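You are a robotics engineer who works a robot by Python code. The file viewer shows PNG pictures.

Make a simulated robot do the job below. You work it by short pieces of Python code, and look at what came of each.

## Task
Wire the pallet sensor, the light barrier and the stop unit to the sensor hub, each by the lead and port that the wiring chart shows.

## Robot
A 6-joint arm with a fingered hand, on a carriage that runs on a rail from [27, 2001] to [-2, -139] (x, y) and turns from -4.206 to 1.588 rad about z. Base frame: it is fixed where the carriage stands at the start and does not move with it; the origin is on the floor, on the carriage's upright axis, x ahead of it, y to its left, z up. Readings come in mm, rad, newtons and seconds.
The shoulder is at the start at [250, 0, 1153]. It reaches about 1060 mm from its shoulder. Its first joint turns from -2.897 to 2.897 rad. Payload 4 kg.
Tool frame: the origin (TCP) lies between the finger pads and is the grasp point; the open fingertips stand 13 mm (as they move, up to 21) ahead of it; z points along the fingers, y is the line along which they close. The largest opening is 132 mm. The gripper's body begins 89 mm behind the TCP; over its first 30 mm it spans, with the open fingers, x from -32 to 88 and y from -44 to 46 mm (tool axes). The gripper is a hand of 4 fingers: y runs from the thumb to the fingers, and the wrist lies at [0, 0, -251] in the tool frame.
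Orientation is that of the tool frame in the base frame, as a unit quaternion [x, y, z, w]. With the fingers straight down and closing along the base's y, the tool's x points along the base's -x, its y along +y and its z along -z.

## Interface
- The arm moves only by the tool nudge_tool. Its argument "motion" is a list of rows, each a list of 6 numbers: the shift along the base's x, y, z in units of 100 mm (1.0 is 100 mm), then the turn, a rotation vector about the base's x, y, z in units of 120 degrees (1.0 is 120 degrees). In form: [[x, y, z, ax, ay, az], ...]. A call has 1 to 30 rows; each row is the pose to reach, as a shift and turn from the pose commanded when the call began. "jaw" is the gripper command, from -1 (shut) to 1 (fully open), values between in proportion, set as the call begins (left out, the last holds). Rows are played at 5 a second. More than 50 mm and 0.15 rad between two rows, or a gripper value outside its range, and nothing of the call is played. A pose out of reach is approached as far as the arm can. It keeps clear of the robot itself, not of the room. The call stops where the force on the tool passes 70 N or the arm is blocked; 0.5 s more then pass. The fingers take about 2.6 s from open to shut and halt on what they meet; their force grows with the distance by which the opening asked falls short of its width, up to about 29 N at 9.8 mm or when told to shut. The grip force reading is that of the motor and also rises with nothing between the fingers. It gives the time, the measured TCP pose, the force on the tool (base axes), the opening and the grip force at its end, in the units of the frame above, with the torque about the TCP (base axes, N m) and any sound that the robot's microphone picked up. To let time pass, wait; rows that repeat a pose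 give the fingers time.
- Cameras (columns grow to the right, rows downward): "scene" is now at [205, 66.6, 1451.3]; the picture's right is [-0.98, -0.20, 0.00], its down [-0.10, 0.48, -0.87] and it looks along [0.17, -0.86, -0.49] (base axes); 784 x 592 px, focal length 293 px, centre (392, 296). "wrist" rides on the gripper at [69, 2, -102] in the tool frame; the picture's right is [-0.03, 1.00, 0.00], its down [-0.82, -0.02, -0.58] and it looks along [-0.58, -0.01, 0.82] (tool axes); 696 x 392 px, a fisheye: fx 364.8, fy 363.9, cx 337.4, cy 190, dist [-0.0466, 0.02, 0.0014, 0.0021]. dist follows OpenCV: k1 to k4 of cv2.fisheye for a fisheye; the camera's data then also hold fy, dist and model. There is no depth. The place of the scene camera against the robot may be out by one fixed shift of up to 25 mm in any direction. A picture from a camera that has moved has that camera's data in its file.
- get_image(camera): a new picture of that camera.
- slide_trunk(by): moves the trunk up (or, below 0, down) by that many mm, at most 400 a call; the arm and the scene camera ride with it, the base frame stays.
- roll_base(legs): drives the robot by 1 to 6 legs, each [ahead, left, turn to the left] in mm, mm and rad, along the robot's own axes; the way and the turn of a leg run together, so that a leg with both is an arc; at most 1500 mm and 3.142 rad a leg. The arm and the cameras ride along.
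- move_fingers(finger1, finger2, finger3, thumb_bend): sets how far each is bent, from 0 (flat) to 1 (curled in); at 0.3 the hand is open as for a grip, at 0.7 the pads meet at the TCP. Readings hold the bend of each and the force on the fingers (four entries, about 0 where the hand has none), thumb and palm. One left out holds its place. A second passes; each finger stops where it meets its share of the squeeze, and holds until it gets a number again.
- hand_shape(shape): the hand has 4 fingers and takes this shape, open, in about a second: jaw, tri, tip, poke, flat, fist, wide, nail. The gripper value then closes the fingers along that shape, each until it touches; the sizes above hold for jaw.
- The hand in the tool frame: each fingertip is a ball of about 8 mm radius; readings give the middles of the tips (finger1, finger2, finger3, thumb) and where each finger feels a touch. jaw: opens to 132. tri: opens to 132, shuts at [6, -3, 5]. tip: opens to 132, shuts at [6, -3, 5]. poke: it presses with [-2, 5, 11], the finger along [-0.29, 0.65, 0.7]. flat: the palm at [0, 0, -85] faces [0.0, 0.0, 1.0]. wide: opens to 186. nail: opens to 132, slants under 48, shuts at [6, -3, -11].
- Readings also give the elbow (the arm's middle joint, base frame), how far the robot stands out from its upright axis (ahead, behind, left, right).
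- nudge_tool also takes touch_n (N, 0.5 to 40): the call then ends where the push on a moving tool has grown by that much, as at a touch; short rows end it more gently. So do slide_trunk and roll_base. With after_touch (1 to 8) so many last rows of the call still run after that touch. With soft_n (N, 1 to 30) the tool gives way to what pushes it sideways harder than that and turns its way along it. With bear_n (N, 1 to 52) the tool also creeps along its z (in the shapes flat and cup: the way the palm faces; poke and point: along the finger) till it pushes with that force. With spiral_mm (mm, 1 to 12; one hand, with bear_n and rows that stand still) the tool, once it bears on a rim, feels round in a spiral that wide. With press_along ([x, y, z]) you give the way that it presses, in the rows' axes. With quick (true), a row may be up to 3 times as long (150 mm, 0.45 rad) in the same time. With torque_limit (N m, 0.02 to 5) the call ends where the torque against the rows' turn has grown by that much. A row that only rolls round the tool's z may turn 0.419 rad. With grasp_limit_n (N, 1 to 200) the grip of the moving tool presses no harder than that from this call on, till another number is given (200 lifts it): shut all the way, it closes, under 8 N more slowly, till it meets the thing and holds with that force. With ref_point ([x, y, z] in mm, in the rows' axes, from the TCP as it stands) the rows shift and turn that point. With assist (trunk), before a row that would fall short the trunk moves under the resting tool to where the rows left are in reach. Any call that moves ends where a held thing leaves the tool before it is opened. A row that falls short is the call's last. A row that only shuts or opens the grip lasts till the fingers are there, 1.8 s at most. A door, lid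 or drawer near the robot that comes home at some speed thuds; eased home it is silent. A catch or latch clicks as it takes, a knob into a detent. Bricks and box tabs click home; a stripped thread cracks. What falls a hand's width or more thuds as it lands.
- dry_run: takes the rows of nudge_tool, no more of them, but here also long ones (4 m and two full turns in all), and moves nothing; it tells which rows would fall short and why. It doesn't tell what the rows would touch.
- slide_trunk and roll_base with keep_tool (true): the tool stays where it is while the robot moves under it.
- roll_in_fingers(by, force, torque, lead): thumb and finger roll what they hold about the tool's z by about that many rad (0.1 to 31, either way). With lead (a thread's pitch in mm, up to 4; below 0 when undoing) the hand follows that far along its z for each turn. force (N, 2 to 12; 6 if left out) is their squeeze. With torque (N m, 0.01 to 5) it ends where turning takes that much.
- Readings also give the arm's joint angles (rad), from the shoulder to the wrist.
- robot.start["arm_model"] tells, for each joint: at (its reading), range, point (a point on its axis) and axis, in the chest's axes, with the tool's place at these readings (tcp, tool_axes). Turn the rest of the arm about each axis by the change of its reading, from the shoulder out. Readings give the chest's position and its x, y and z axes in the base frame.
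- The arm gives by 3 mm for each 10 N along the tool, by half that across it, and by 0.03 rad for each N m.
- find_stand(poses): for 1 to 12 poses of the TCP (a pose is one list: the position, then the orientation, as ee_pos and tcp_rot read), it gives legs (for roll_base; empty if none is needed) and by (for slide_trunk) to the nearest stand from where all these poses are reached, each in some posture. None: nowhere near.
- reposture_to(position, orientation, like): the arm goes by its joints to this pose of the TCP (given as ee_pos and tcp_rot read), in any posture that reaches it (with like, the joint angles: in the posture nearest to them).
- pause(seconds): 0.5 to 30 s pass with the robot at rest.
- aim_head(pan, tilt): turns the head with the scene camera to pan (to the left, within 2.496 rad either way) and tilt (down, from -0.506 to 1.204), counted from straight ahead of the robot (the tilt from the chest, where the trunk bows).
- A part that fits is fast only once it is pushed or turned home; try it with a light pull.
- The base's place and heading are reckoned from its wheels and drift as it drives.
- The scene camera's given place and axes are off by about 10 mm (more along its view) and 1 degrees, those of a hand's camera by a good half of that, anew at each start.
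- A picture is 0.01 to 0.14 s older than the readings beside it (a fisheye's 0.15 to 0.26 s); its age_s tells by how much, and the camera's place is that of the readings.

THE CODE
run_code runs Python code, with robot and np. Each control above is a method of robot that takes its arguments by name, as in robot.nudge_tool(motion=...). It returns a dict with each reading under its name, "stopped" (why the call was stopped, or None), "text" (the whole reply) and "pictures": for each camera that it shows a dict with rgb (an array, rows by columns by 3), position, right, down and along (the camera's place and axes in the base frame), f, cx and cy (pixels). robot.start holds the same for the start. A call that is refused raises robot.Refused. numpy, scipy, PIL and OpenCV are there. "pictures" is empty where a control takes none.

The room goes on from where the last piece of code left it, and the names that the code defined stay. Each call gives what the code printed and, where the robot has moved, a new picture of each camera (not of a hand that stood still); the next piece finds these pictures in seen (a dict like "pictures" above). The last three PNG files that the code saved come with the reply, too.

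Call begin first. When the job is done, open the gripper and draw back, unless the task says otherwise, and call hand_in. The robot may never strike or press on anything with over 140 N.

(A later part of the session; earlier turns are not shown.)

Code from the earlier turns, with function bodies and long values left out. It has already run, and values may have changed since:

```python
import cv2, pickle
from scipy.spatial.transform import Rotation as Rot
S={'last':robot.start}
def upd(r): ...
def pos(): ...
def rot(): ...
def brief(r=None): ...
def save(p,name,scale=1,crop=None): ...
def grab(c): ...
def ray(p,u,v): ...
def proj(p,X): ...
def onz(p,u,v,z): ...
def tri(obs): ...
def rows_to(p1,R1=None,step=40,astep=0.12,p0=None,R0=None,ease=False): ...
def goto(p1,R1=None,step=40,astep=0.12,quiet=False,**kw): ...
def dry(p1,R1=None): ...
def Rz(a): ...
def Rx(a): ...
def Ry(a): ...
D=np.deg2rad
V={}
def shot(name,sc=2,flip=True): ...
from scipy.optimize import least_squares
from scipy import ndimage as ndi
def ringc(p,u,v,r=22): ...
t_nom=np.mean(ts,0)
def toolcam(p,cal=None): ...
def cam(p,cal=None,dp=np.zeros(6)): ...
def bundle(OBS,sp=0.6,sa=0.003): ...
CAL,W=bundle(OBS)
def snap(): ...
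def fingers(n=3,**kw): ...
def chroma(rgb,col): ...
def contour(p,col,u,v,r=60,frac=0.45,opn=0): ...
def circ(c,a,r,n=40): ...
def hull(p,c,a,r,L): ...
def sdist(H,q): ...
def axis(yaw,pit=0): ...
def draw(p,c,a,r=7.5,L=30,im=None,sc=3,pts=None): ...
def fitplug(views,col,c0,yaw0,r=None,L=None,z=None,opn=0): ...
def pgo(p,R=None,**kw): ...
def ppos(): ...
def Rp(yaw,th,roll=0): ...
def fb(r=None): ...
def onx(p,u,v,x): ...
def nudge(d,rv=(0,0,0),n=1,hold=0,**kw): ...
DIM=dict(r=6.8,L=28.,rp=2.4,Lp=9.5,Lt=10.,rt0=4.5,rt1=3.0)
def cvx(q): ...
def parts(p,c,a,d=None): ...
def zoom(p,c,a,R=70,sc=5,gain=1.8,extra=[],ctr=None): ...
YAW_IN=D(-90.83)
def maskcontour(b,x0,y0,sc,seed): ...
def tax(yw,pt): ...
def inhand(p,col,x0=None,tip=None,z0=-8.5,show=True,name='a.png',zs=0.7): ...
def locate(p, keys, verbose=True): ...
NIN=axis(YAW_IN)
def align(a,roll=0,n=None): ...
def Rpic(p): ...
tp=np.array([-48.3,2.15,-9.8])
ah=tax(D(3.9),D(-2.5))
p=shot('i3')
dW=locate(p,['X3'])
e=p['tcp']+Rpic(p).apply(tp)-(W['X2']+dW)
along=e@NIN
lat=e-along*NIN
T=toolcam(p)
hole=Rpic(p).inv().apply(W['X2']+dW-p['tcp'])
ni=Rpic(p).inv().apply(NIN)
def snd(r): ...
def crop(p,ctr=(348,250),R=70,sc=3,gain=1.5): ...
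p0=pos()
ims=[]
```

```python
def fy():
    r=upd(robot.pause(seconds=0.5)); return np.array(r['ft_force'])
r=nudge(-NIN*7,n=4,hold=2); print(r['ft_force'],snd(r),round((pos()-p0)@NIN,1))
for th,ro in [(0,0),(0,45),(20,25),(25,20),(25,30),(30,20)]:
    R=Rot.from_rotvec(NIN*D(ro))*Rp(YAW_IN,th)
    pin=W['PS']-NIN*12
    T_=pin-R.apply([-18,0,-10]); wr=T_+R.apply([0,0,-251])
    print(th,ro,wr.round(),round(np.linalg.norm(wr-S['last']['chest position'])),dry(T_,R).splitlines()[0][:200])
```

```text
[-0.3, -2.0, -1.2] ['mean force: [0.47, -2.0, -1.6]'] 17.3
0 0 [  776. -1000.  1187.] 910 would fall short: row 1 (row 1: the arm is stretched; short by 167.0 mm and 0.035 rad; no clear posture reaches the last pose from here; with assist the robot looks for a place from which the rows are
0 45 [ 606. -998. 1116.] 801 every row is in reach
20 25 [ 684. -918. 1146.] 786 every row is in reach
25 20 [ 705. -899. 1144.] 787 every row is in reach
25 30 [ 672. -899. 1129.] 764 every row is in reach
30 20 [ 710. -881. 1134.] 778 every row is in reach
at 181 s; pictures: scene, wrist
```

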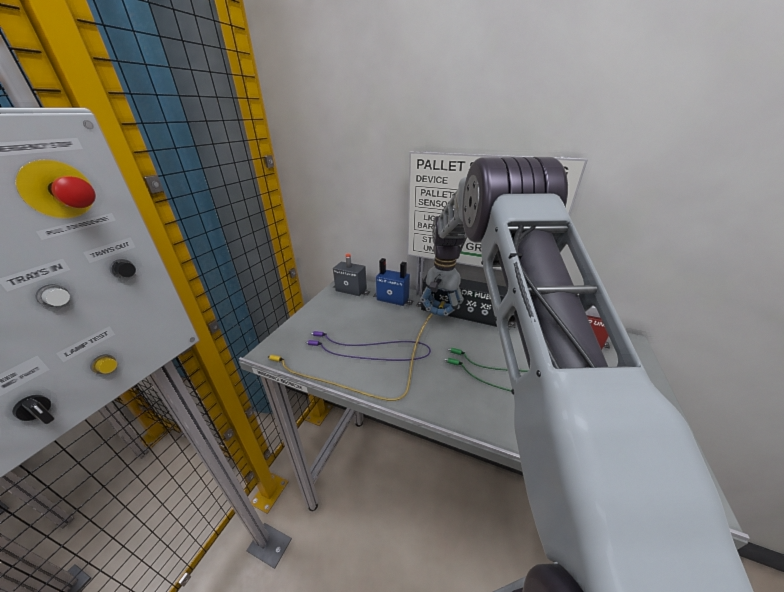

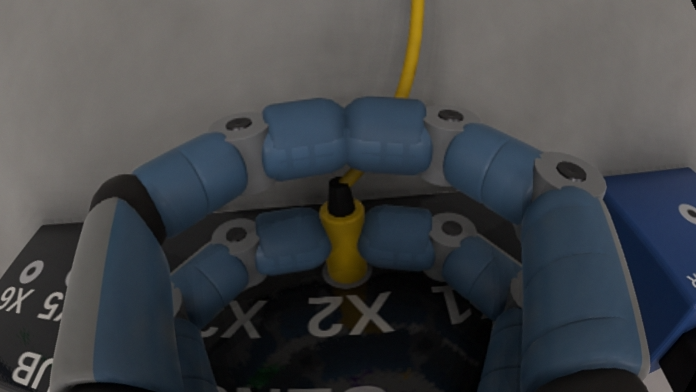

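```python
nudge(NIN*0.8+[0,0,-0.5],n=1,hold=1)
r=nudge([0,0,0],n=1,hold=5,jaw=-0.70); print(r['finger_gap'],r['ft_force'])
p=shot('r0',sc=1)
PIN=np.array([-18,0,-10.])
gp=W['X2']+np.array([0.8,-0.8,0])-NIN*18.5
print(ppos(),gp)
R25=Rp(YAW_IN,25)
# turn about the pinch point
rv=(R25*rot().inv()).as_rotvec(); d=gp-ppos()
r=nudge(d,rv,n=10,hold=2,ref_point=[float(x) for x in rot().apply(PIN)],touch_n=4); fb(); print(ppos())
p=shot('r1')
```

```text
19.7 [-0.6, 0.0, 1.0]
[  429.907 -1006.486   946.732] [  429.53  -1007.288   946.324]
{'ee_pos': [429.0, -994.4, 931.3], 'ft_force': [0.9, -0.1, 1.1], 'wrist_torque': [0.06, -0.01, 0.03], 'grasp_force': 0.1, 'bend': [0.7, 0.7, 0.69, 0.54], 'finger forces': [0.0, 0.0, 0.0, 0.0, 0.0, 0.1], 'fingertips': [[18.0, 18.1, -10.8], [-18.4, 18.5, -10.3], [-18.8, -17.8, -10.6], [19.2, -18.1, -9.8]], 'touch': None} []
[  428.944 -1006.514   947.951]
at 188 s; pictures: scene, wrist, r0.png, r1.png
```

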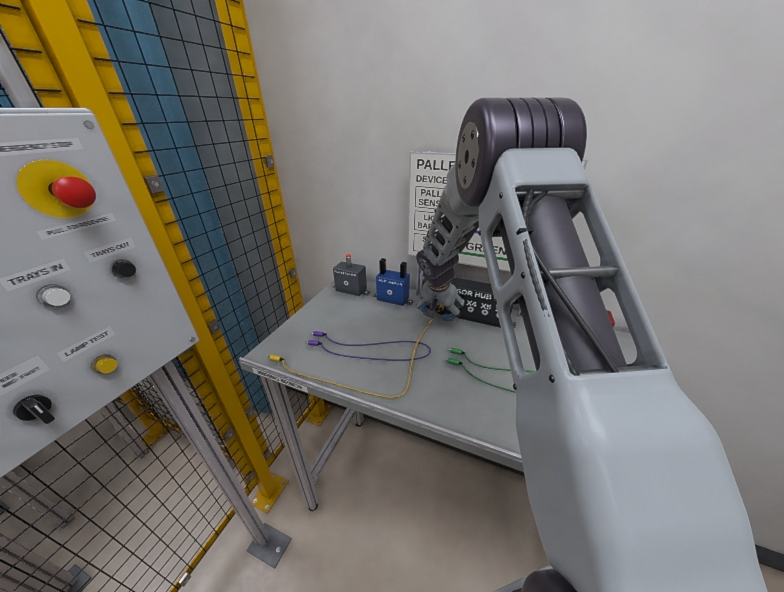

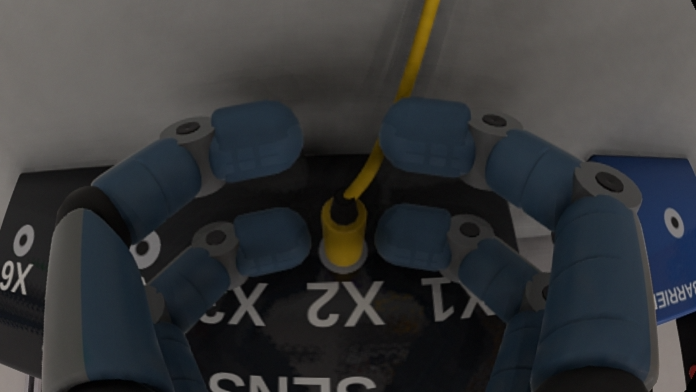

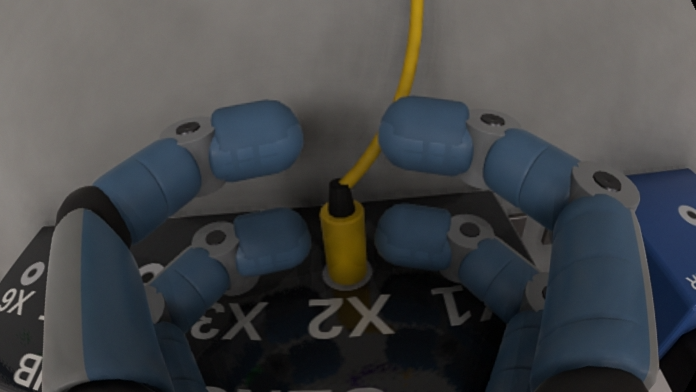

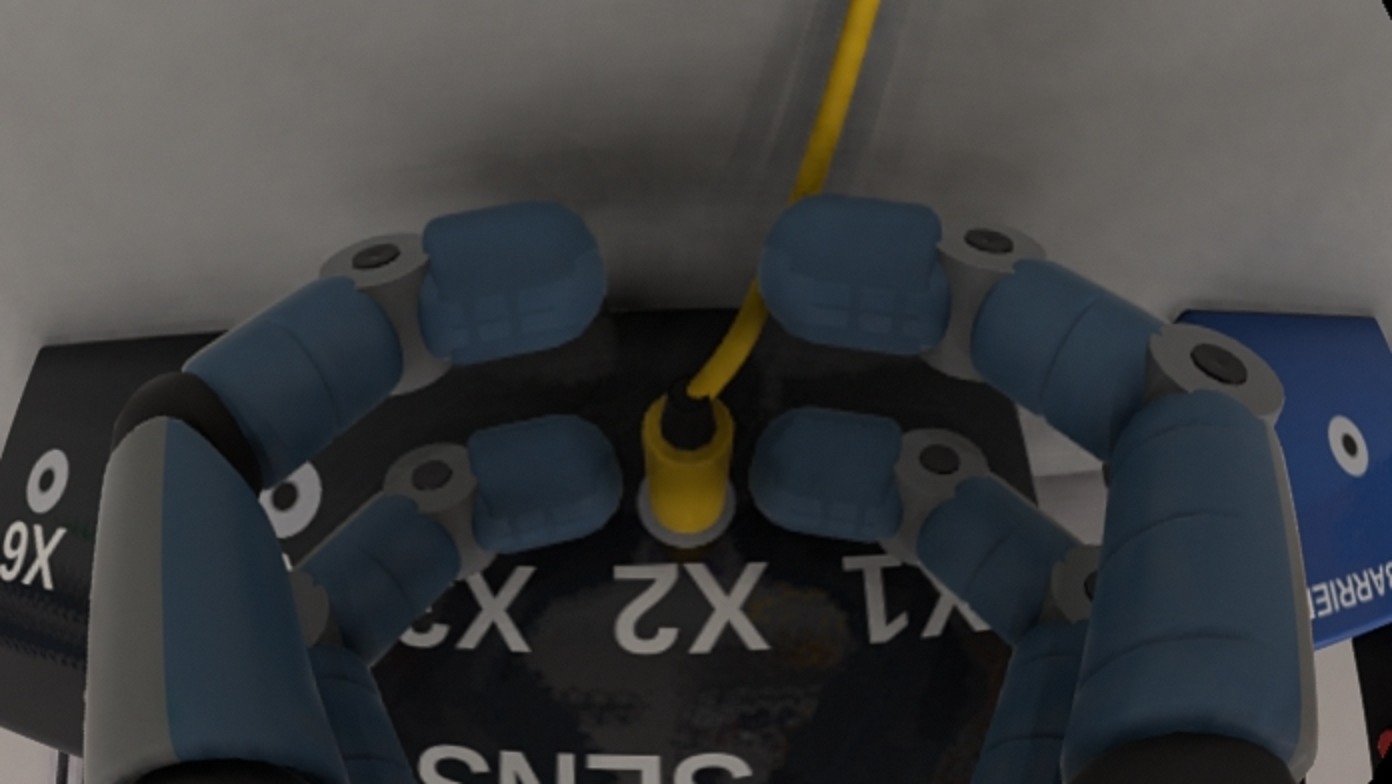

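```python
def seated(p,k,col,name=None,fr=0.3):
    C=cam(p); c0=W[k]-NIN*14
    Q=contour(C,col,*proj(C,c0+[0,0,5]),r=70,frac=fr)
    def res(d):
        B,Pn,Tl,_=parts(C,c0+d,NIN); db,dt=sdist(B,Q),sdist(Tl,Q)
        return np.concatenate([np.where(abs(db)<abs(dt),db,dt),np.repeat(d/2.5,5)])
    d=np.zeros(3)
    for fs in (3,1.2,0.6): d=least_squares(res,d,loss='cauchy',f_scale=fs).x
    return d,C,c0+d
out=[]
for n in ('r0','r1'):
    p=V[n]; d,C,c=seated(p,'X2','y'); Ri=Rpic(p).inv()
    print(n,'shift',d,'tool c',Ri.apply(c-p['tcp']),'axis',Ri.apply(NIN),'18.5 pt',Ri.apply(c-NIN*4.5-p['tcp']))
    out.append(zoom(C,c,NIN,R=65,sc=5,gain=1.6,extra=[proj(C,circ(W['X2']+d,NIN,9))]))
    locate(p,['X6','LB'])
save(np.vstack(out),'a.png')
```

```text
r0 shift [ 1.398 -2.413 -2.633] tool c [-24.981   0.745  -7.217] axis [-0.997  0.073 -0.037] 18.5 pt [-20.496   0.417  -7.051]
X6 pred [ 28.9 272.2] seen [ 32.1 273.2  10.4]
LB not found
shift [ 1.15 -1.39 -0.79] [-0.2 -0.   1.  -1.2 -0.7]
r1 shift [0.566 0.314 0.376] tool c [-21.042   0.404  -7.046] axis [-0.906 -0.004  0.424] 18.5 pt [-16.966   0.424  -8.954]
X6 pred [ 22.8 238. ] seen [ 23.3 240.1  12.3]
LB pred [673.5 220.9] seen [673.6 222.5  11.5]
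shift [ 0.27 -0.55  0.84] [ 0.  -0.7  0.1  0.6  0.2 -0.5  0.7]
at 188 s; pictures: a.png
```

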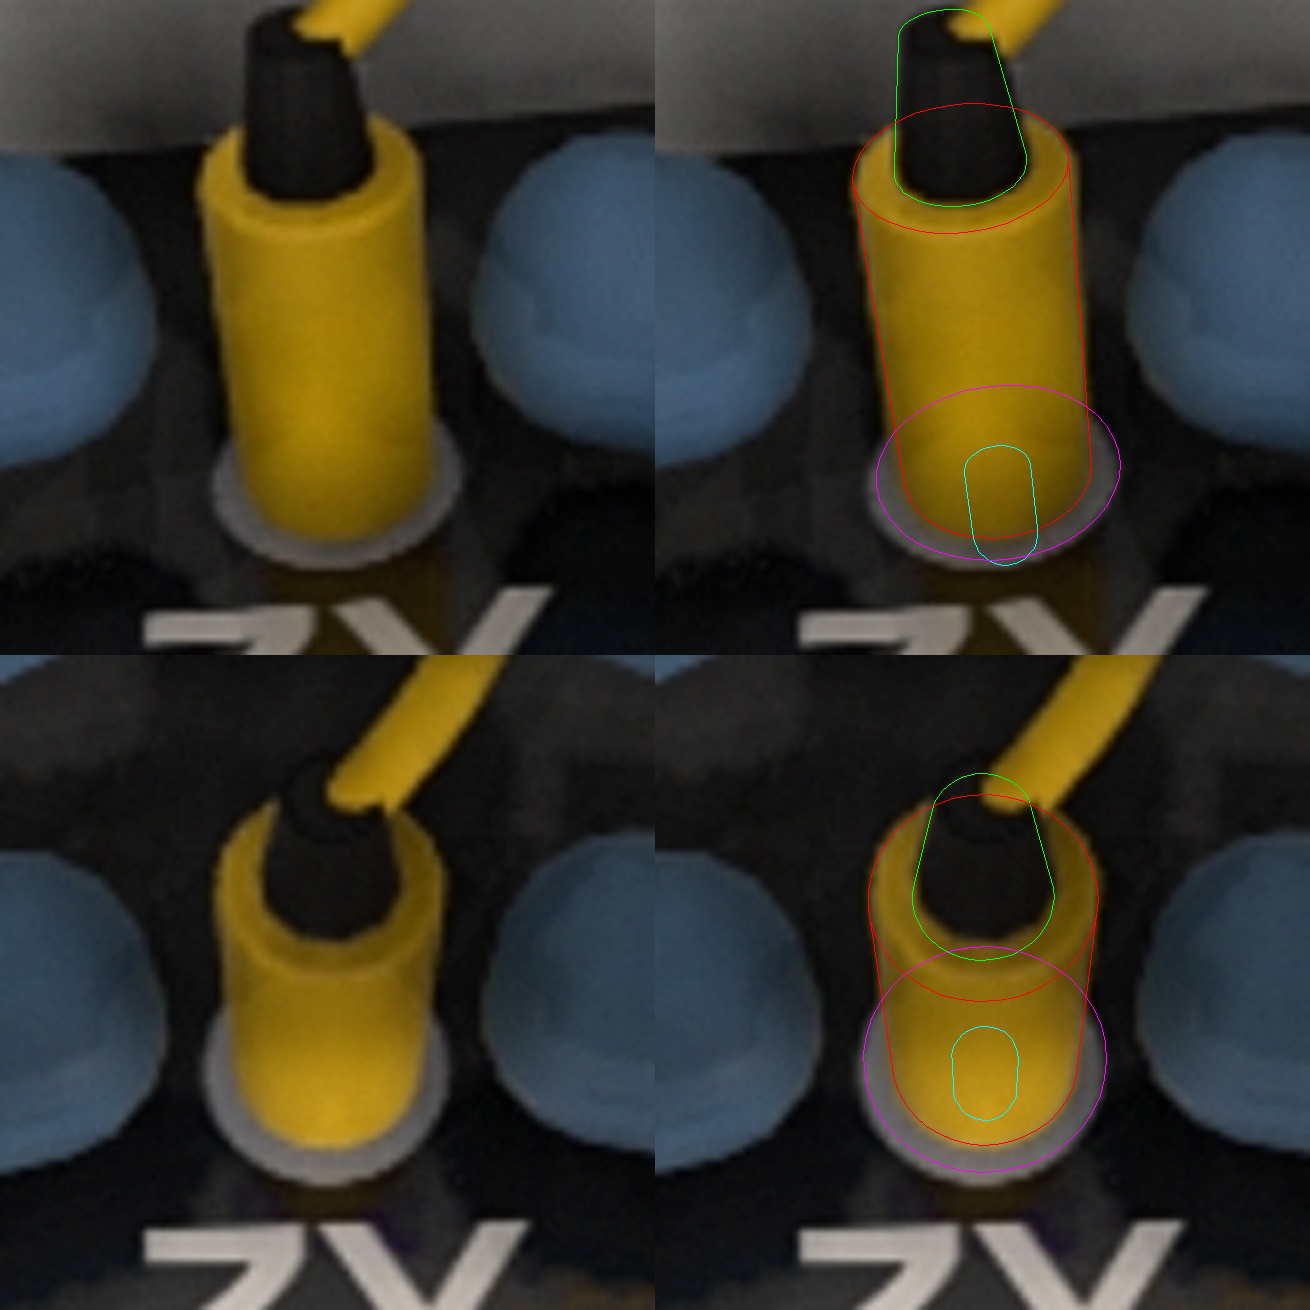

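```python
nudge([0.3,0.5,-2.2],n=1,hold=1)
r=nudge([0,0,0],n=1,hold=6,jaw=-1,grasp_limit_n=6); fb(); print(snd(r))
r=nudge([0,0,0],n=1,hold=5,jaw=-1,grasp_limit_n=18); fb(); print(snd(r))
p=shot('r2'); fb()
```

```text
{'ee_pos': [430.2, -994.0, 928.0], 'ft_force': [-1.4, -0.6, -0.3], 'wrist_torque': [0.01, -0.03, 0.0], 'grasp_force': 6.0, 'bend': [0.75, 0.73, 0.72, 0.82], 'finger forces': [0.0, 4.2, 4.9, 0.1, 0.1, 0.1], 'fingertips': [[17.8, 5.5, -9.0], [-18.1, 12.1, -12.4], [-18.6, -13.8, -11.2], [17.9, -4.4, -10.4]], 'touch': [None, [-17.7, 5.3, -10.1], [-18.1, -8.5, -10.7], None]} []
['mean force: [-0.02, 0.16, 0.34]']
{'ee_pos': [429.0, -994.1, 927.7], 'ft_force': [0.3, -1.0, -0.7], 'wrist_torque': [0.03, 0.0, -0.01], 'grasp_force': 17.9, 'bend': [0.75, 0.74, 0.72, 0.83], 'finger forces': [0.1, 14.0, 14.3, 0.1, 0.0, 0.0], 'fingertips': [[16.9, 4.9, -8.0], [-18.1, 12.1, -12.4], [-18.0, -12.4, -10.5], [17.9, -4.4, -10.4]], 'touch': [None, [-20.2, 5.4, -8.9], [-18.5, -8.6, -11.8], None]} []
['mean force: [0.04, -0.94, -0.28]']
{'ee_pos': [429.0, -994.1, 927.7], 'ft_force': [0.5, -1.1, -0.6], 'wrist_torque': [0.07, -0.05, 0.0], 'grasp_force': 17.9, 'bend': [0.75, 0.74, 0.72, 0.83], 'finger forces': [0.1, 14.1, 14.2, 0.0, 0.1, 0.0], 'fingertips': [[16.9, 4.9, -8.0], [-18.1, 12.1, -12.4], [-18.0, -12.4, -10.5], [17.9, -4.4, -10.4]], 'touch': [None, [-20.4, 5.6, -9.4], [-19.2, -8.1, -10.7], None]} []
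at 193 s; pictures: scene, wrist, r2.png
```

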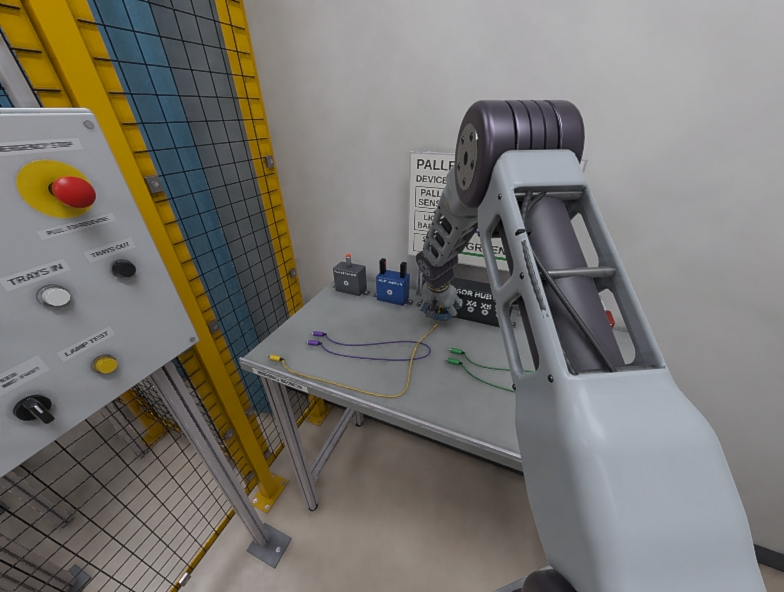

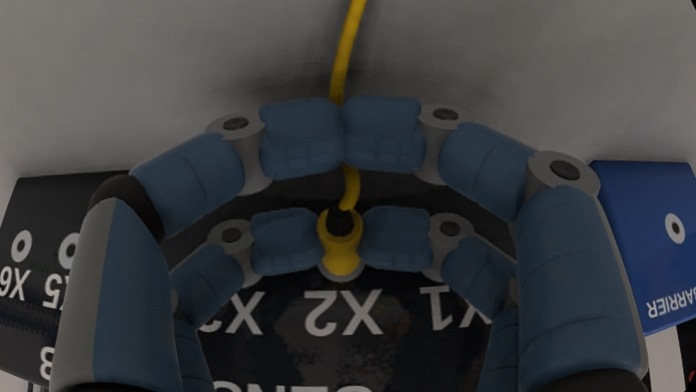

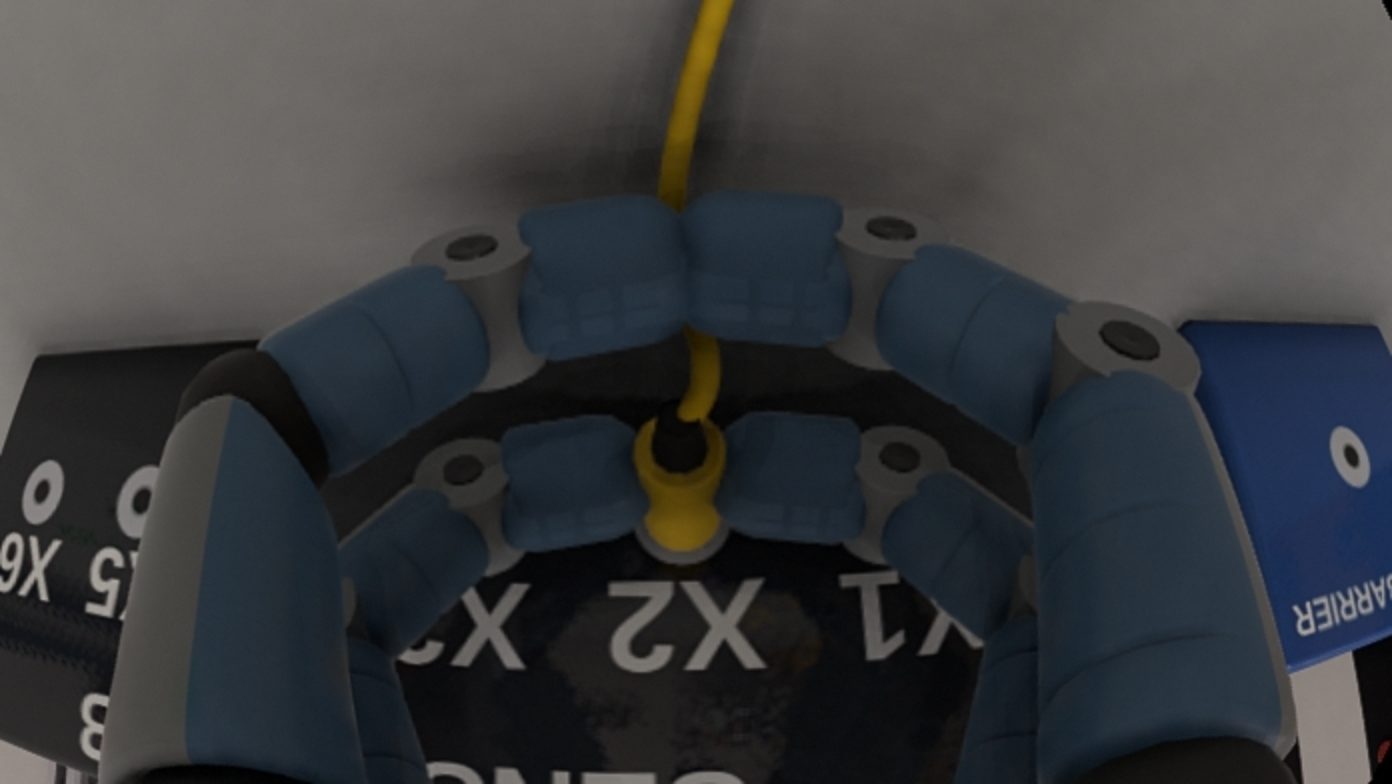

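```python
p0=pos(); ims=[crop(V['r2'],sc=2)]
for st in (3,3,3,3,3):
    r=nudge(-NIN*st,n=st,hold=2); print(round((pos()-p0)@NIN,1),r['ft_force'],r['touch'],snd(r)); ims.append(crop(grab('wrist'),sc=2))
    if r['stopped'] or r['ft_force'][1]<-13: break
save(np.hstack(ims),'a.png')
```

```text
-0.4 [-0.2, -6.4, -0.3] [None, [-19.3, 5.5, -8.9], [-19.7, -7.8, -10.1], None] ['mean force: [0.06, -6.68, 0.24]']
-2.5 [-0.6, -9.5, 0.1] [None, [-19.0, 6.5, -9.0], [-18.6, -8.8, -9.7], None] ['mean force: [-0.34, -8.76, 0.25]']
-9.9 [0.6, 0.5, 0.0] [None, [-18.8, 5.4, -9.5], [-19.1, -8.4, -9.5], None] ['mean force: [-0.2, -0.18, 0.33]', 'heard: pop']
-12.1 [1.1, -0.3, 0.2] [None, [-19.3, 6.5, -10.5], [-19.4, -7.2, -10.2], None] ['mean force: [0.17, 0.07, 0.04]']
-15.2 [0.5, 0.1, 0.2] [None, [-19.1, 6.3, -10.0], [-18.7, -6.9, -9.8], None] ['mean force: [0.03, -0.12, -0.29]']
at 198 s; pictures: scene, wrist, a.png
```

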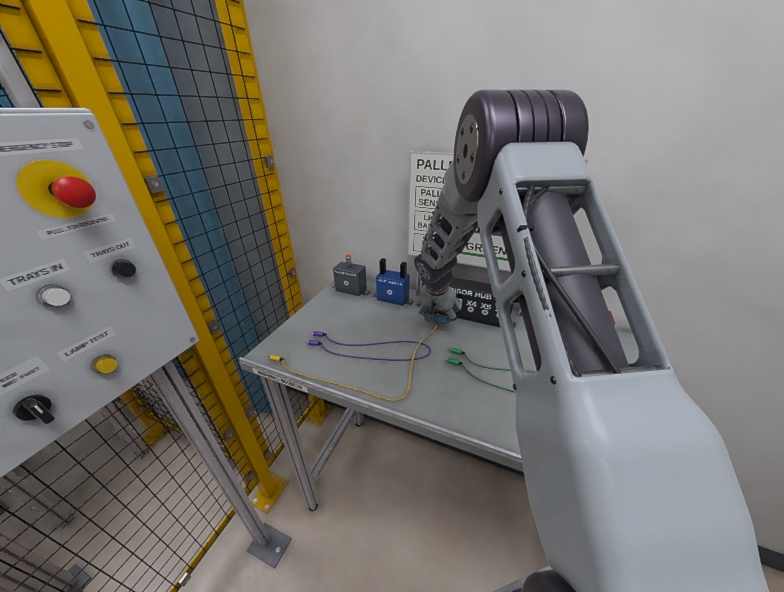

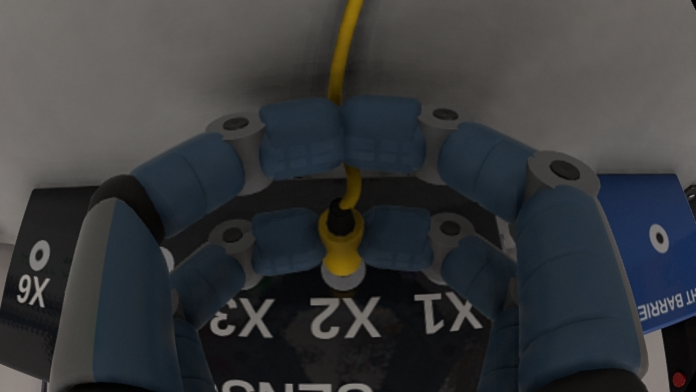

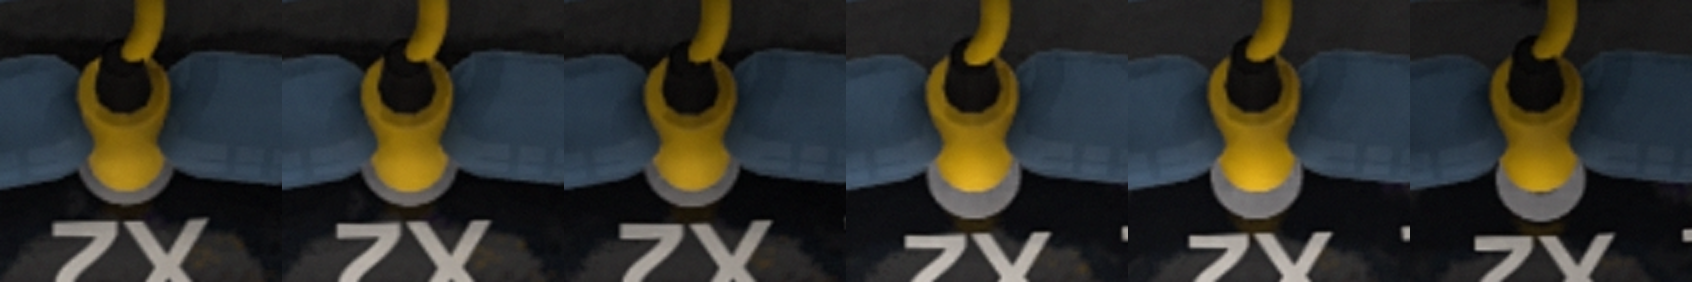

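```python
p=shot('r3',sc=1)
pgo(ppos()+[0,45,25],step=10)
R28=Rot.from_rotvec(NIN*D(28))*Rp(YAW_IN,25)
pgo([600,-940,990],Rot.from_rotvec(NIN*D(14))*Rp(YAW_IN,25),step=20); 
pgo(W['PS']-NIN*75+[0,0,8],R28,step=20); fb(); print(S['last']['joint angles'])
p=shot('j1')
save(np.hstack([crop(V[n],sc=4,R=55,ctr=(343,240),gain=2) for n in ('r2','r3','j1')]),'a.png')
```

```text
{'stopped': None, 'clock': 200.3, 'ee_pos': [430.8, -934.8, 952.1], 'tcp_rot': [0.694, 0.687, -0.156, 0.15], 'ft_force': [-0.5, -0.8, -0.8], 'wrist_torque': [0.01, 0.01, 0.0], 'finger_gap': 0.2, 'grasp_force': 18.0}
{'stopped': None, 'clock': 202.6, 'ee_pos': [603.6, -928.6, 973.4], 'tcp_rot': [0.709, 0.661, -0.069, 0.235], 'ft_force': [-0.6, 0.9, -0.2], 'wrist_torque': [0.03, 0.0, 0.04], 'finger_gap': 0.2, 'grasp_force': 17.9}
{'stopped': None, 'clock': 205.0, 'ee_pos': [785.4, -942.5, 939.4], 'tcp_rot': [0.712, 0.627, 0.017, 0.314], 'ft_force': [0.7, -0.6, -0.5], 'wrist_torque': [0.02, 0.01, 0.01], 'finger_gap': 0.2, 'grasp_force': 18.1}
{'ee_pos': [785.4, -942.5, 939.4], 'ft_force': [0.7, -0.6, -0.5], 'wrist_torque': [0.02, 0.01, 0.01], 'grasp_force': 18.1, 'bend': [0.76, 0.73, 0.73, 0.83], 'finger forces': [0.1, 14.2, 14.4, 0.0, 0.0, 0.0], 'fingertips': [[16.9, 4.9, -8.0], [-18.0, 11.6, -12.2], [-17.7, -12.7, -11.8], [17.9, -4.4, -10.4]], 'touch': [None, [-19.5, 6.5, -10.8], [-19.0, -7.0, -9.7], None]} []
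[-0.14, 1.073, 0.0, 1.096, -0.066, 0.335, -0.576]
at 206 s; pictures: scene, wrist, r3.png, j1.png, a.png
```

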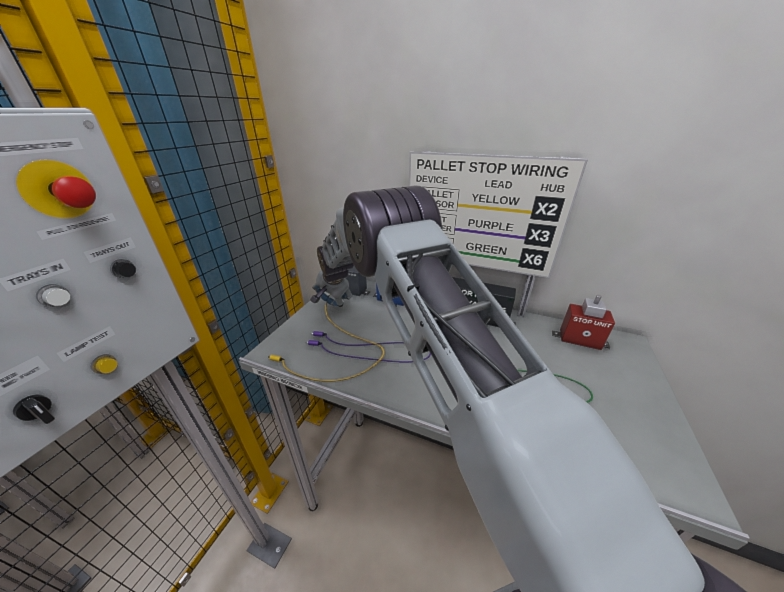

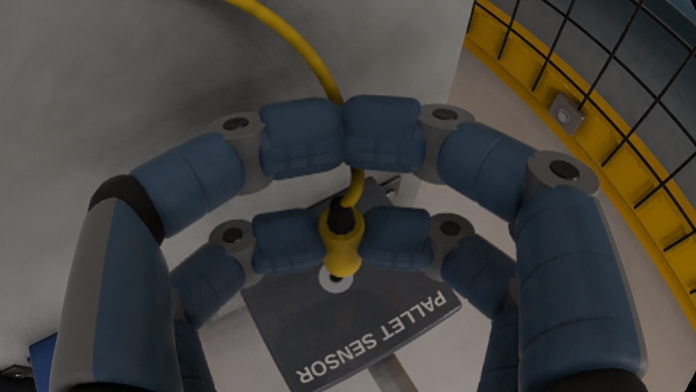

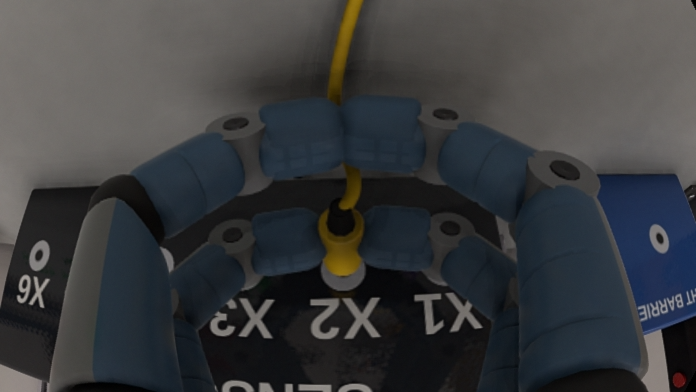

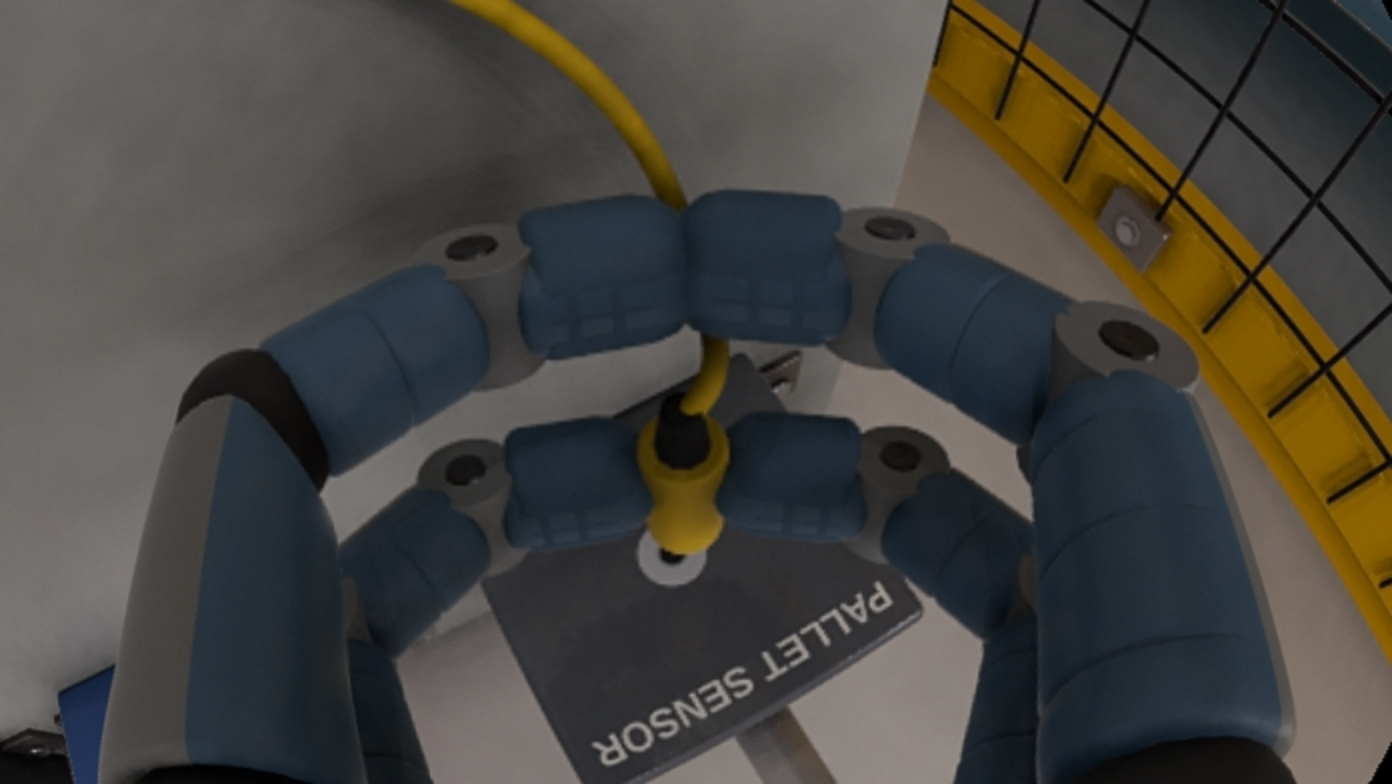

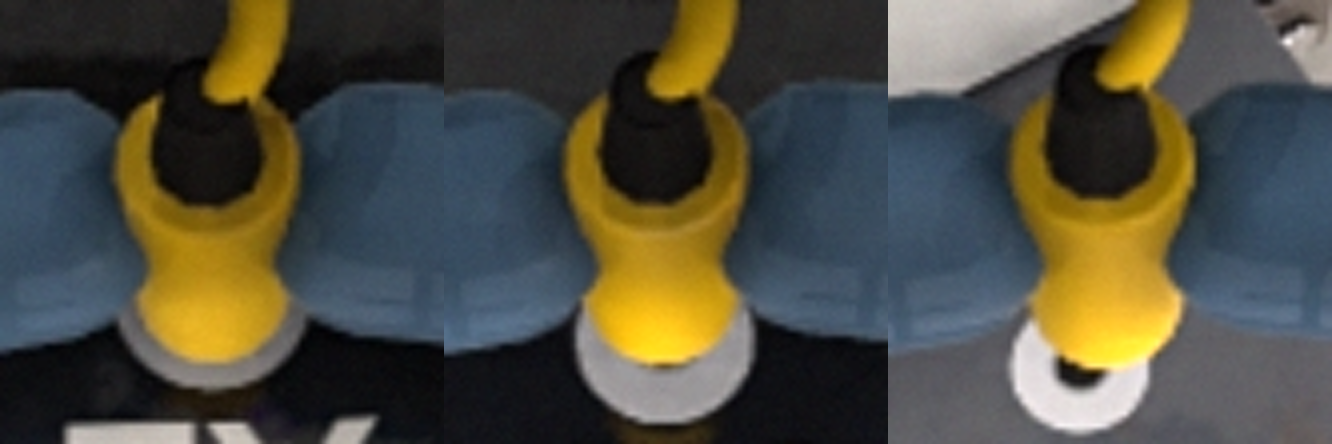

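```python
def huemask(rgb,col):
    f=rgb.astype(np.float32); R,G,B=f[...,0],f[...,1],f[...,2]
    if col=='y': return (R-B)/(R+B+40)
    if col=='p': return ((R+B)/2-G)/(R+G+B+60)*3*((R>G*1.02)*1.0)
    return (G-np.maximum(R,B))/(R+G+B+60)*3
def edgefit(p,col,x0,z0=-9.,zs=0.6,name='a.png',show=True,gain=2):
    # edges of the plug's colour and of its dark tail, searched along the model outline's normals
    T=toolcam(p); rgb=cv2.GaussianBlur(p['rgb'].astype(np.float32),(0,0),0.5)
    H=huemask(rgb,col); Lm=rgb.max(2); Hb=(rgb[...,2]-rgb[...,0])/(rgb.sum(2)+30)*3
    if col=='p': Hb=(rgb[...,1]-rgb[...,0])/(rgb.sum(2)+30)*6
    if col=='g': Hb=(rgb[...,2]-rgb[...,1])/(rgb.sum(2)+30)*6
    x=np.array(x0,float); samp=lambda I,q: ndi.map_coordinates(I,[q[...,1],q[...,0]],order=1)
    def outline(P_):
        A=P_;B=np.roll(P_,-1,0);o=[];n=[]
        cum=0
        for a_,b_ in zip(A,B):
            l=np.linalg.norm(b_-a_)
            if l<1e-6: continue
            t=(b_-a_)/l; nn=np.array([t[1],-t[0]]); nn*=np.sign(nn@(a_-P_.mean(0)))
            while cum<l: o.append(a_+t*cum); n.append(nn); cum+=1.0
            cum-=l
        return np.array(o),np.array(n)
    for it,w in enumerate((8,5,3,2.5,2.5)):
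        c,a=x[:3],tax(x[3],x[4]); B,Pn,Tl,_=parts(T,c,a); s=np.arange(-w,w+.01,0.25)
        E=[]
        for which,P_ in enumerate((B,Tl)):
            o,n=outline(P_); q=o[:,None]+n[:,None]*s[None,:,None]
            if which==0:
                col_=np.stack([samp(rgb[...,k],q) for k in range(3)],-1)
                g=np.linalg.norm(np.gradient(col_,axis=1),axis=2)*(np.gradient(samp(H,q),axis=1)<0)
            else: g=np.gradient(samp(Lm,q),axis=1)
            j=g.argmax(1); e=q[np.arange(len(q)),j]; ok=(j>0)&(j<len(s)-1)&(g.max(1)>1.2)
            if which==0: ok&=(samp(H,e-2*n)>0.2)&(samp(H,e+2.5*n)<0.2)&(sdist(Tl,e)>2)&(samp(Hb,e+2.5*n)<0.2)
            else: ok&=(samp(Lm,e-2*n)<45)&((samp(H,e+2.5*n)<0.15)|(sdist(B,e)<-2)&(e[:,1]>proj(T,c-a*14)[1]-4))
            E.append(e[ok])
        def res(x):
            c,a=x[:3],tax(x[3],x[4]); B,Pn,Tl,_=parts(T,c,a)
            r=np.concatenate([sdist(B,E[0]),sdist(Tl,E[1])]); fs=max(0.5,w/4)
            r=np.sign(r)*fs*np.sqrt(np.log1p((r/fs)**2))
            m=c+a*(-18-c[0])/a[0]
            return np.append(r,(m[2]-z0)/zs*2)
        x=least_squares(res,x,x_scale=[1,1,1,.05,.05]).x
    c,a=x[:3],tax(x[3],x[4]); tp=c+a*(14+DIM['Lp'])
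    print('plug c',c.round(2),'yaw',np.rad2deg(x[3]).round(1),'pitch',np.rad2deg(x[4]).round(1),'tip',tp.round(2),'n',len(E[0]),len(E[1]),'rms',np.sqrt(np.mean(res(x)**2)).round(2))
    im=zoom(T,c,a,R=65,sc=5,gain=gain); u,v=proj(T,c).round()
    for e in np.vstack(E): cv2.circle(im,tuple(int(t) for t in ((e-[u-65,v-65])+.5)*5-.5),1,(255,255,255),-1)
    if show: save(im,name)
    return x,c,a,tp,im
DIM.update(r=7.0,rt0=4.2,rt1=2.9)
o1=edgefit(V['i2'],'y',[-24.6,0.6,-8.7,D(4),D(-2.5)],z0=-8.5,show=False)
o2=edgefit(V['r2'],'y',[-22,-1,-8,0,D(25)],z0=-9.7,show=False); print('true axis',np.rad2deg(np.arcsin(Rpic(V['r2']).inv().apply(NIN))))
o3=edgefit(V['j1'],'y',o2[0],z0=-9.7,show=False)
save(np.vstack([o1[4],o2[4],o3[4]]),'a.png',0.8)
```

```text
plug c [-24.67   0.57  -8.81] yaw 3.8 pitch -3.0 tip [-48.29   2.15 -10.05] n 105 90 rms 0.4
plug c [-25.31  -0.8   -6.99] yaw 0.0 pitch 22.0 tip [-47.29  -0.79   1.89] n 96 58 rms 0.42
true axis [-65.105  -0.247  24.894]
plug c [-25.27  -0.33  -7.24] yaw 0.2 pitch 19.2 tip [-47.65  -0.26   0.55] n 98 69 rms 0.41
at 206 s; pictures: a.png
```

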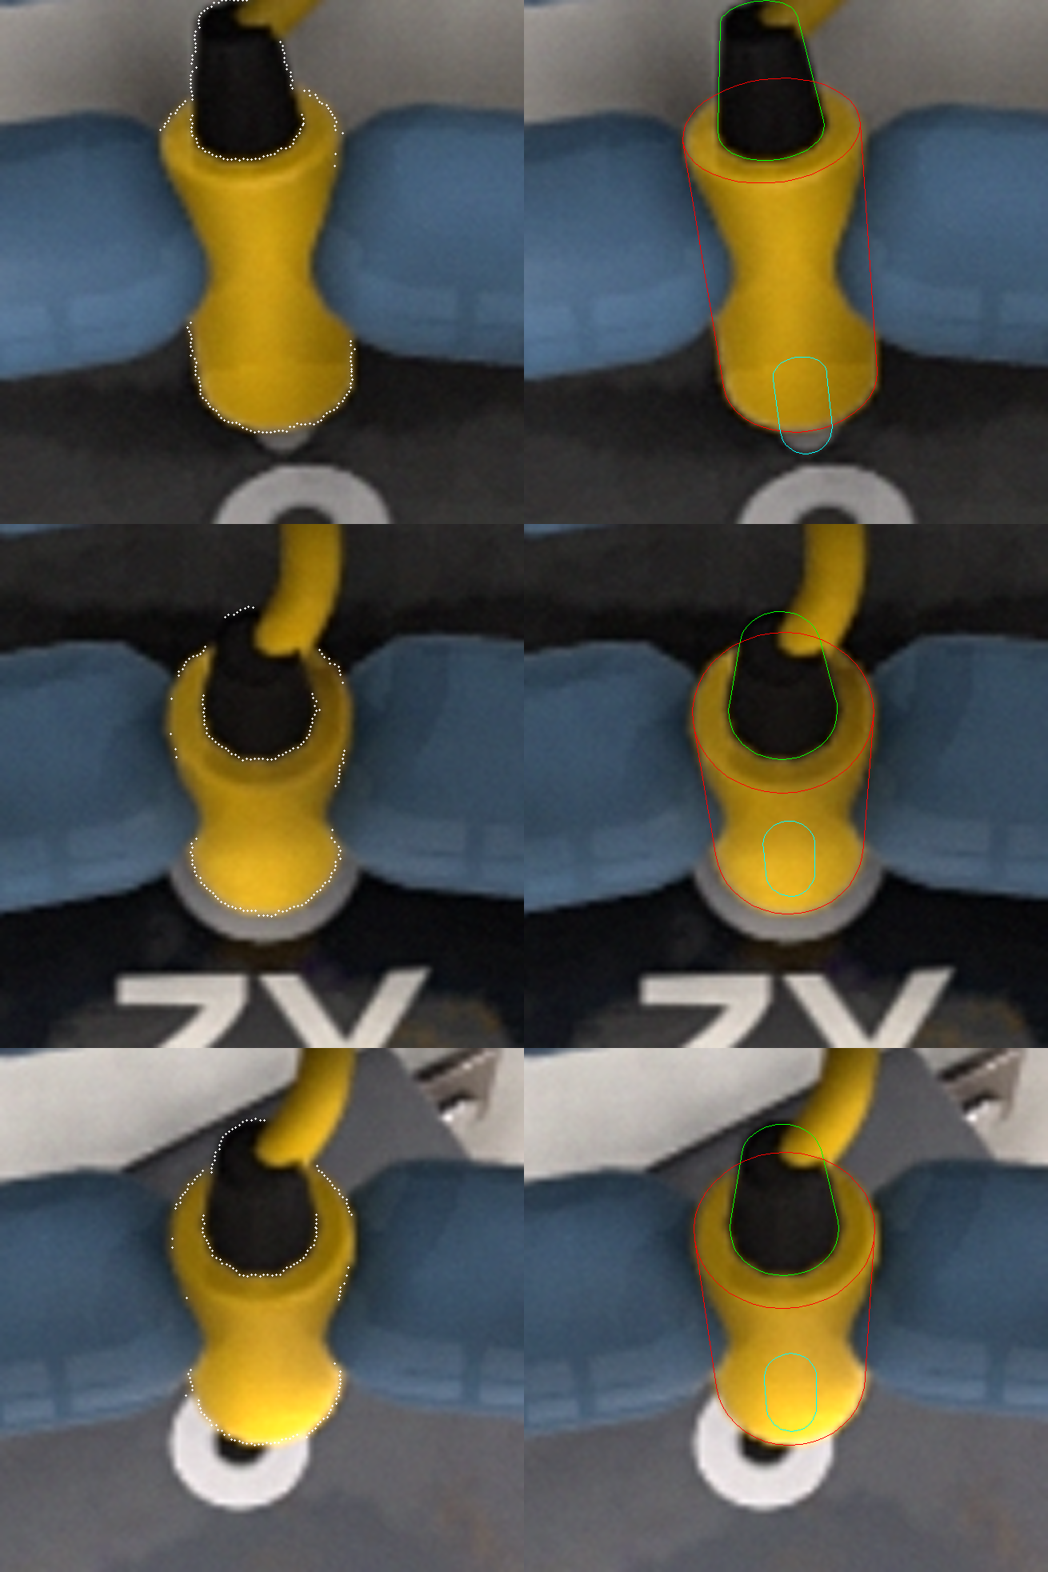

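```python
def ringfit(p,k,rr=9.2,free_r=False,d0=None,sp=1.2,hide=None):
    C=cam(p); g=cv2.GaussianBlur(p['rgb'].astype(np.float32).min(2),(0,0),0.5)
    sat=cv2.GaussianBlur((p['rgb'].astype(np.float32).max(2)-p['rgb'].min(2))/(p['rgb'].max(2)+10.),(0,0),0.5)
    samp=lambda I,q: ndi.map_coordinates(I,[q[...,1],q[...,0]],order=1)
    x=np.array([0,0,0,rr]) if d0 is None else np.array([*d0,rr])
    for w in (7,4,2.5,2):
        o=proj(C,circ(W[k]+x[:3],NIN,x[3],90)); t=np.roll(o,-1,0)-np.roll(o,1,0); n=np.stack([t[:,1],-t[:,0]],1); n/=np.linalg.norm(n,axis=1)[:,None]; n*=np.sign(((o-o.mean(0))*n).sum(1))[:,None]
        s=np.arange(-w,w+.01,0.25); q=o[:,None]+n[:,None]*s[None,:,None]
        G=-np.gradient(samp(g,q),axis=1); j=G.argmax(1); e=q[np.arange(len(q)),j]
        ok=(j>0)&(j<len(s)-1)&(G.max(1)>max(1.5,0.35*np.percentile(G.max(1),90)))&(samp(sat,e-2*n)<0.25)
        if hide is not None: ok&=sdist(hide,e)>2.5
        if k[0]=='X' or k=='PS': ok&=samp(sat,e+2*n)<0.3
        E=e[ok]
        def res(x):
            r=sdist(proj(C,circ(W[k]+x[:3],NIN,x[3],90)),E); fs=max(0.5,w/4)
            return np.concatenate([np.sign(r)*fs*np.sqrt(np.log1p((r/fs)**2))/1.0,x[:3]/sp,[(x[3]-rr)/(3 if free_r else 0.05)]])
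        x=least_squares(res,x).x
    print(k,'ring shift',x[:3].round(2),'r',x[3].round(2),'n',len(E))
    return x[:3],E
for n,k in [('v7','PS'),('v7','LB'),('v5','SU'),('v2','X3'),('i1','X2'),('i2','X2'),('i3','X2')]: ringfit(V[n],k,free_r=True)
p=V['r2']; d,E=ringfit(p,'X2',rr=9.0)
print('hole in tool',Rpic(p).inv().apply(W['X2']+d-p['tcp']),'fit front',o2[1]+14*o2[2])
p=V['r3']; d,E=ringfit(p,'X2',rr=9.0); o=edgefit(p,'y',o2[0],z0=-9.7,show=False)
print('hole in tool',Rpic(p).inv().apply(W['X2']+d-p['tcp']),'fit tip',o[3])
p=V['j1']; d,E=ringfit(p,'PS',rr=9.0)
```

```text
PS ring shift [-0.99 -0.29 -0.38] r 9.09 n 90
LB ring shift [-1.08  0.34 -0.19] r 9.07 n 90
SU ring shift [-0.48 -0.13  0.31] r 9.1 n 90
X3 ring shift [ 0.2   0.41 -0.42] r 9.11 n 90
X2 ring shift [ 0.34  0.53 -0.82] r 9.04 n 90
X2 ring shift [ 1.52 -0.57  0.63] r 9.09 n 90
X2 ring shift [ 0.44 -0.29  0.32] r 8.97 n 72
X2 ring shift [-0.52 -0.14  0.44] r 9.0 n 28
hole in tool [-36.173  -0.832  -4.225] fit front [-38.294  -0.79   -1.744]
X2 ring shift [1.47 0.36 0.69] r 9.02 n 43
plug c [-25.22  -0.37  -7.07] yaw 0.3 pitch 21.2 tip [-47.32  -0.27   1.5 ] n 105 66 rms 0.43
hole in tool [-49.395  -0.199   2.31 ] fit tip [-47.319  -0.266   1.497]
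PS ring shift [-0.05  0.25  0.08] r 9.01 n 56
at 206 s; pictures: none, as the robot has not moved
```

```python
def debias(tp,mm):
    cpos=t_nom+CAL[:3]; u=(tp-cpos)/np.linalg.norm(tp-cpos); return tp-u*mm
def err(p,k,tp,d):
    e=p['tcp']+Rpic(p).apply(tp)-(W[k]+d); al=e@NIN; return al,e-al*NIN
xh=o3[0]; tp=debias(o3[3],3); ah=tax(xh[3],D(20.5))
Ri=align(ah,roll=30)
d,E=ringfit(V['j1'],'PS',rr=9.05)
print(dry(W['PS']+d+NIN*22-Ri.apply(tp),Ri).splitlines()[0])
goto(W['PS']+d-NIN*16-Ri.apply(tp),Ri,step=8,touch_n=4); 
p=shot('j2')
o=edgefit(p,'y',xh,z0=-9.7,show=False); xh=o[0]; tp=debias(o[3],3)
d,E=ringfit(p,'PS',rr=9.05); print(err(p,'PS',tp,d), Rpic(p).apply(tax(xh[3],xh[4])))
def viz(p,k,d,x,name='a.png',gain=1.6,E=None):
    T=toolcam(p); hole=Rpic(p).inv().apply(W[k]+d-p['tcp']); ni=Rpic(p).inv().apply(NIN)
    im=zoom(T,x[:3],tax(x[3],x[4]),R=70,sc=5,gain=gain,extra=[proj(T,circ(hole,ni,9.05)),proj(T,circ(hole,ni,3))],ctr=(345,252))
    if E is not None:
        for e in E: cv2.circle(im,tuple(int(t) for t in ((e-[345-70,252-70])+.5)*5-.5),1,(255,0,0),-1)
    save(im,name)
viz(p,'PS',d,xh,E=E)
```

```text
PS ring shift [0.01 0.13 0.03] r 9.05 n 56
every row is in reach
{'stopped': None, 'clock': 207.4, 'ee_pos': [785.7, -971.6, 933.4], 'tcp_rot': [0.708, 0.634, 0.059, 0.306], 'ft_force': [0.1, -1.1, 0.7], 'wrist_torque': [0.03, 0.03, 0.01], 'finger_gap': 0.2, 'grasp_force': 18.6}
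plug c [-25.09  -0.32  -7.34] yaw 0.0 pitch 19.4 tip [-47.45  -0.31   0.53] n 104 69 rms 0.4
PS ring shift [-0.18 -0.03  1.35] r 9.06 n 64
(np.float64(-17.291496006473132), array([ 0.323, -0.005,  1.008])) [-0.022 -0.999  0.023]
at 208 s; pictures: scene, wrist, j2.png, a.png
```

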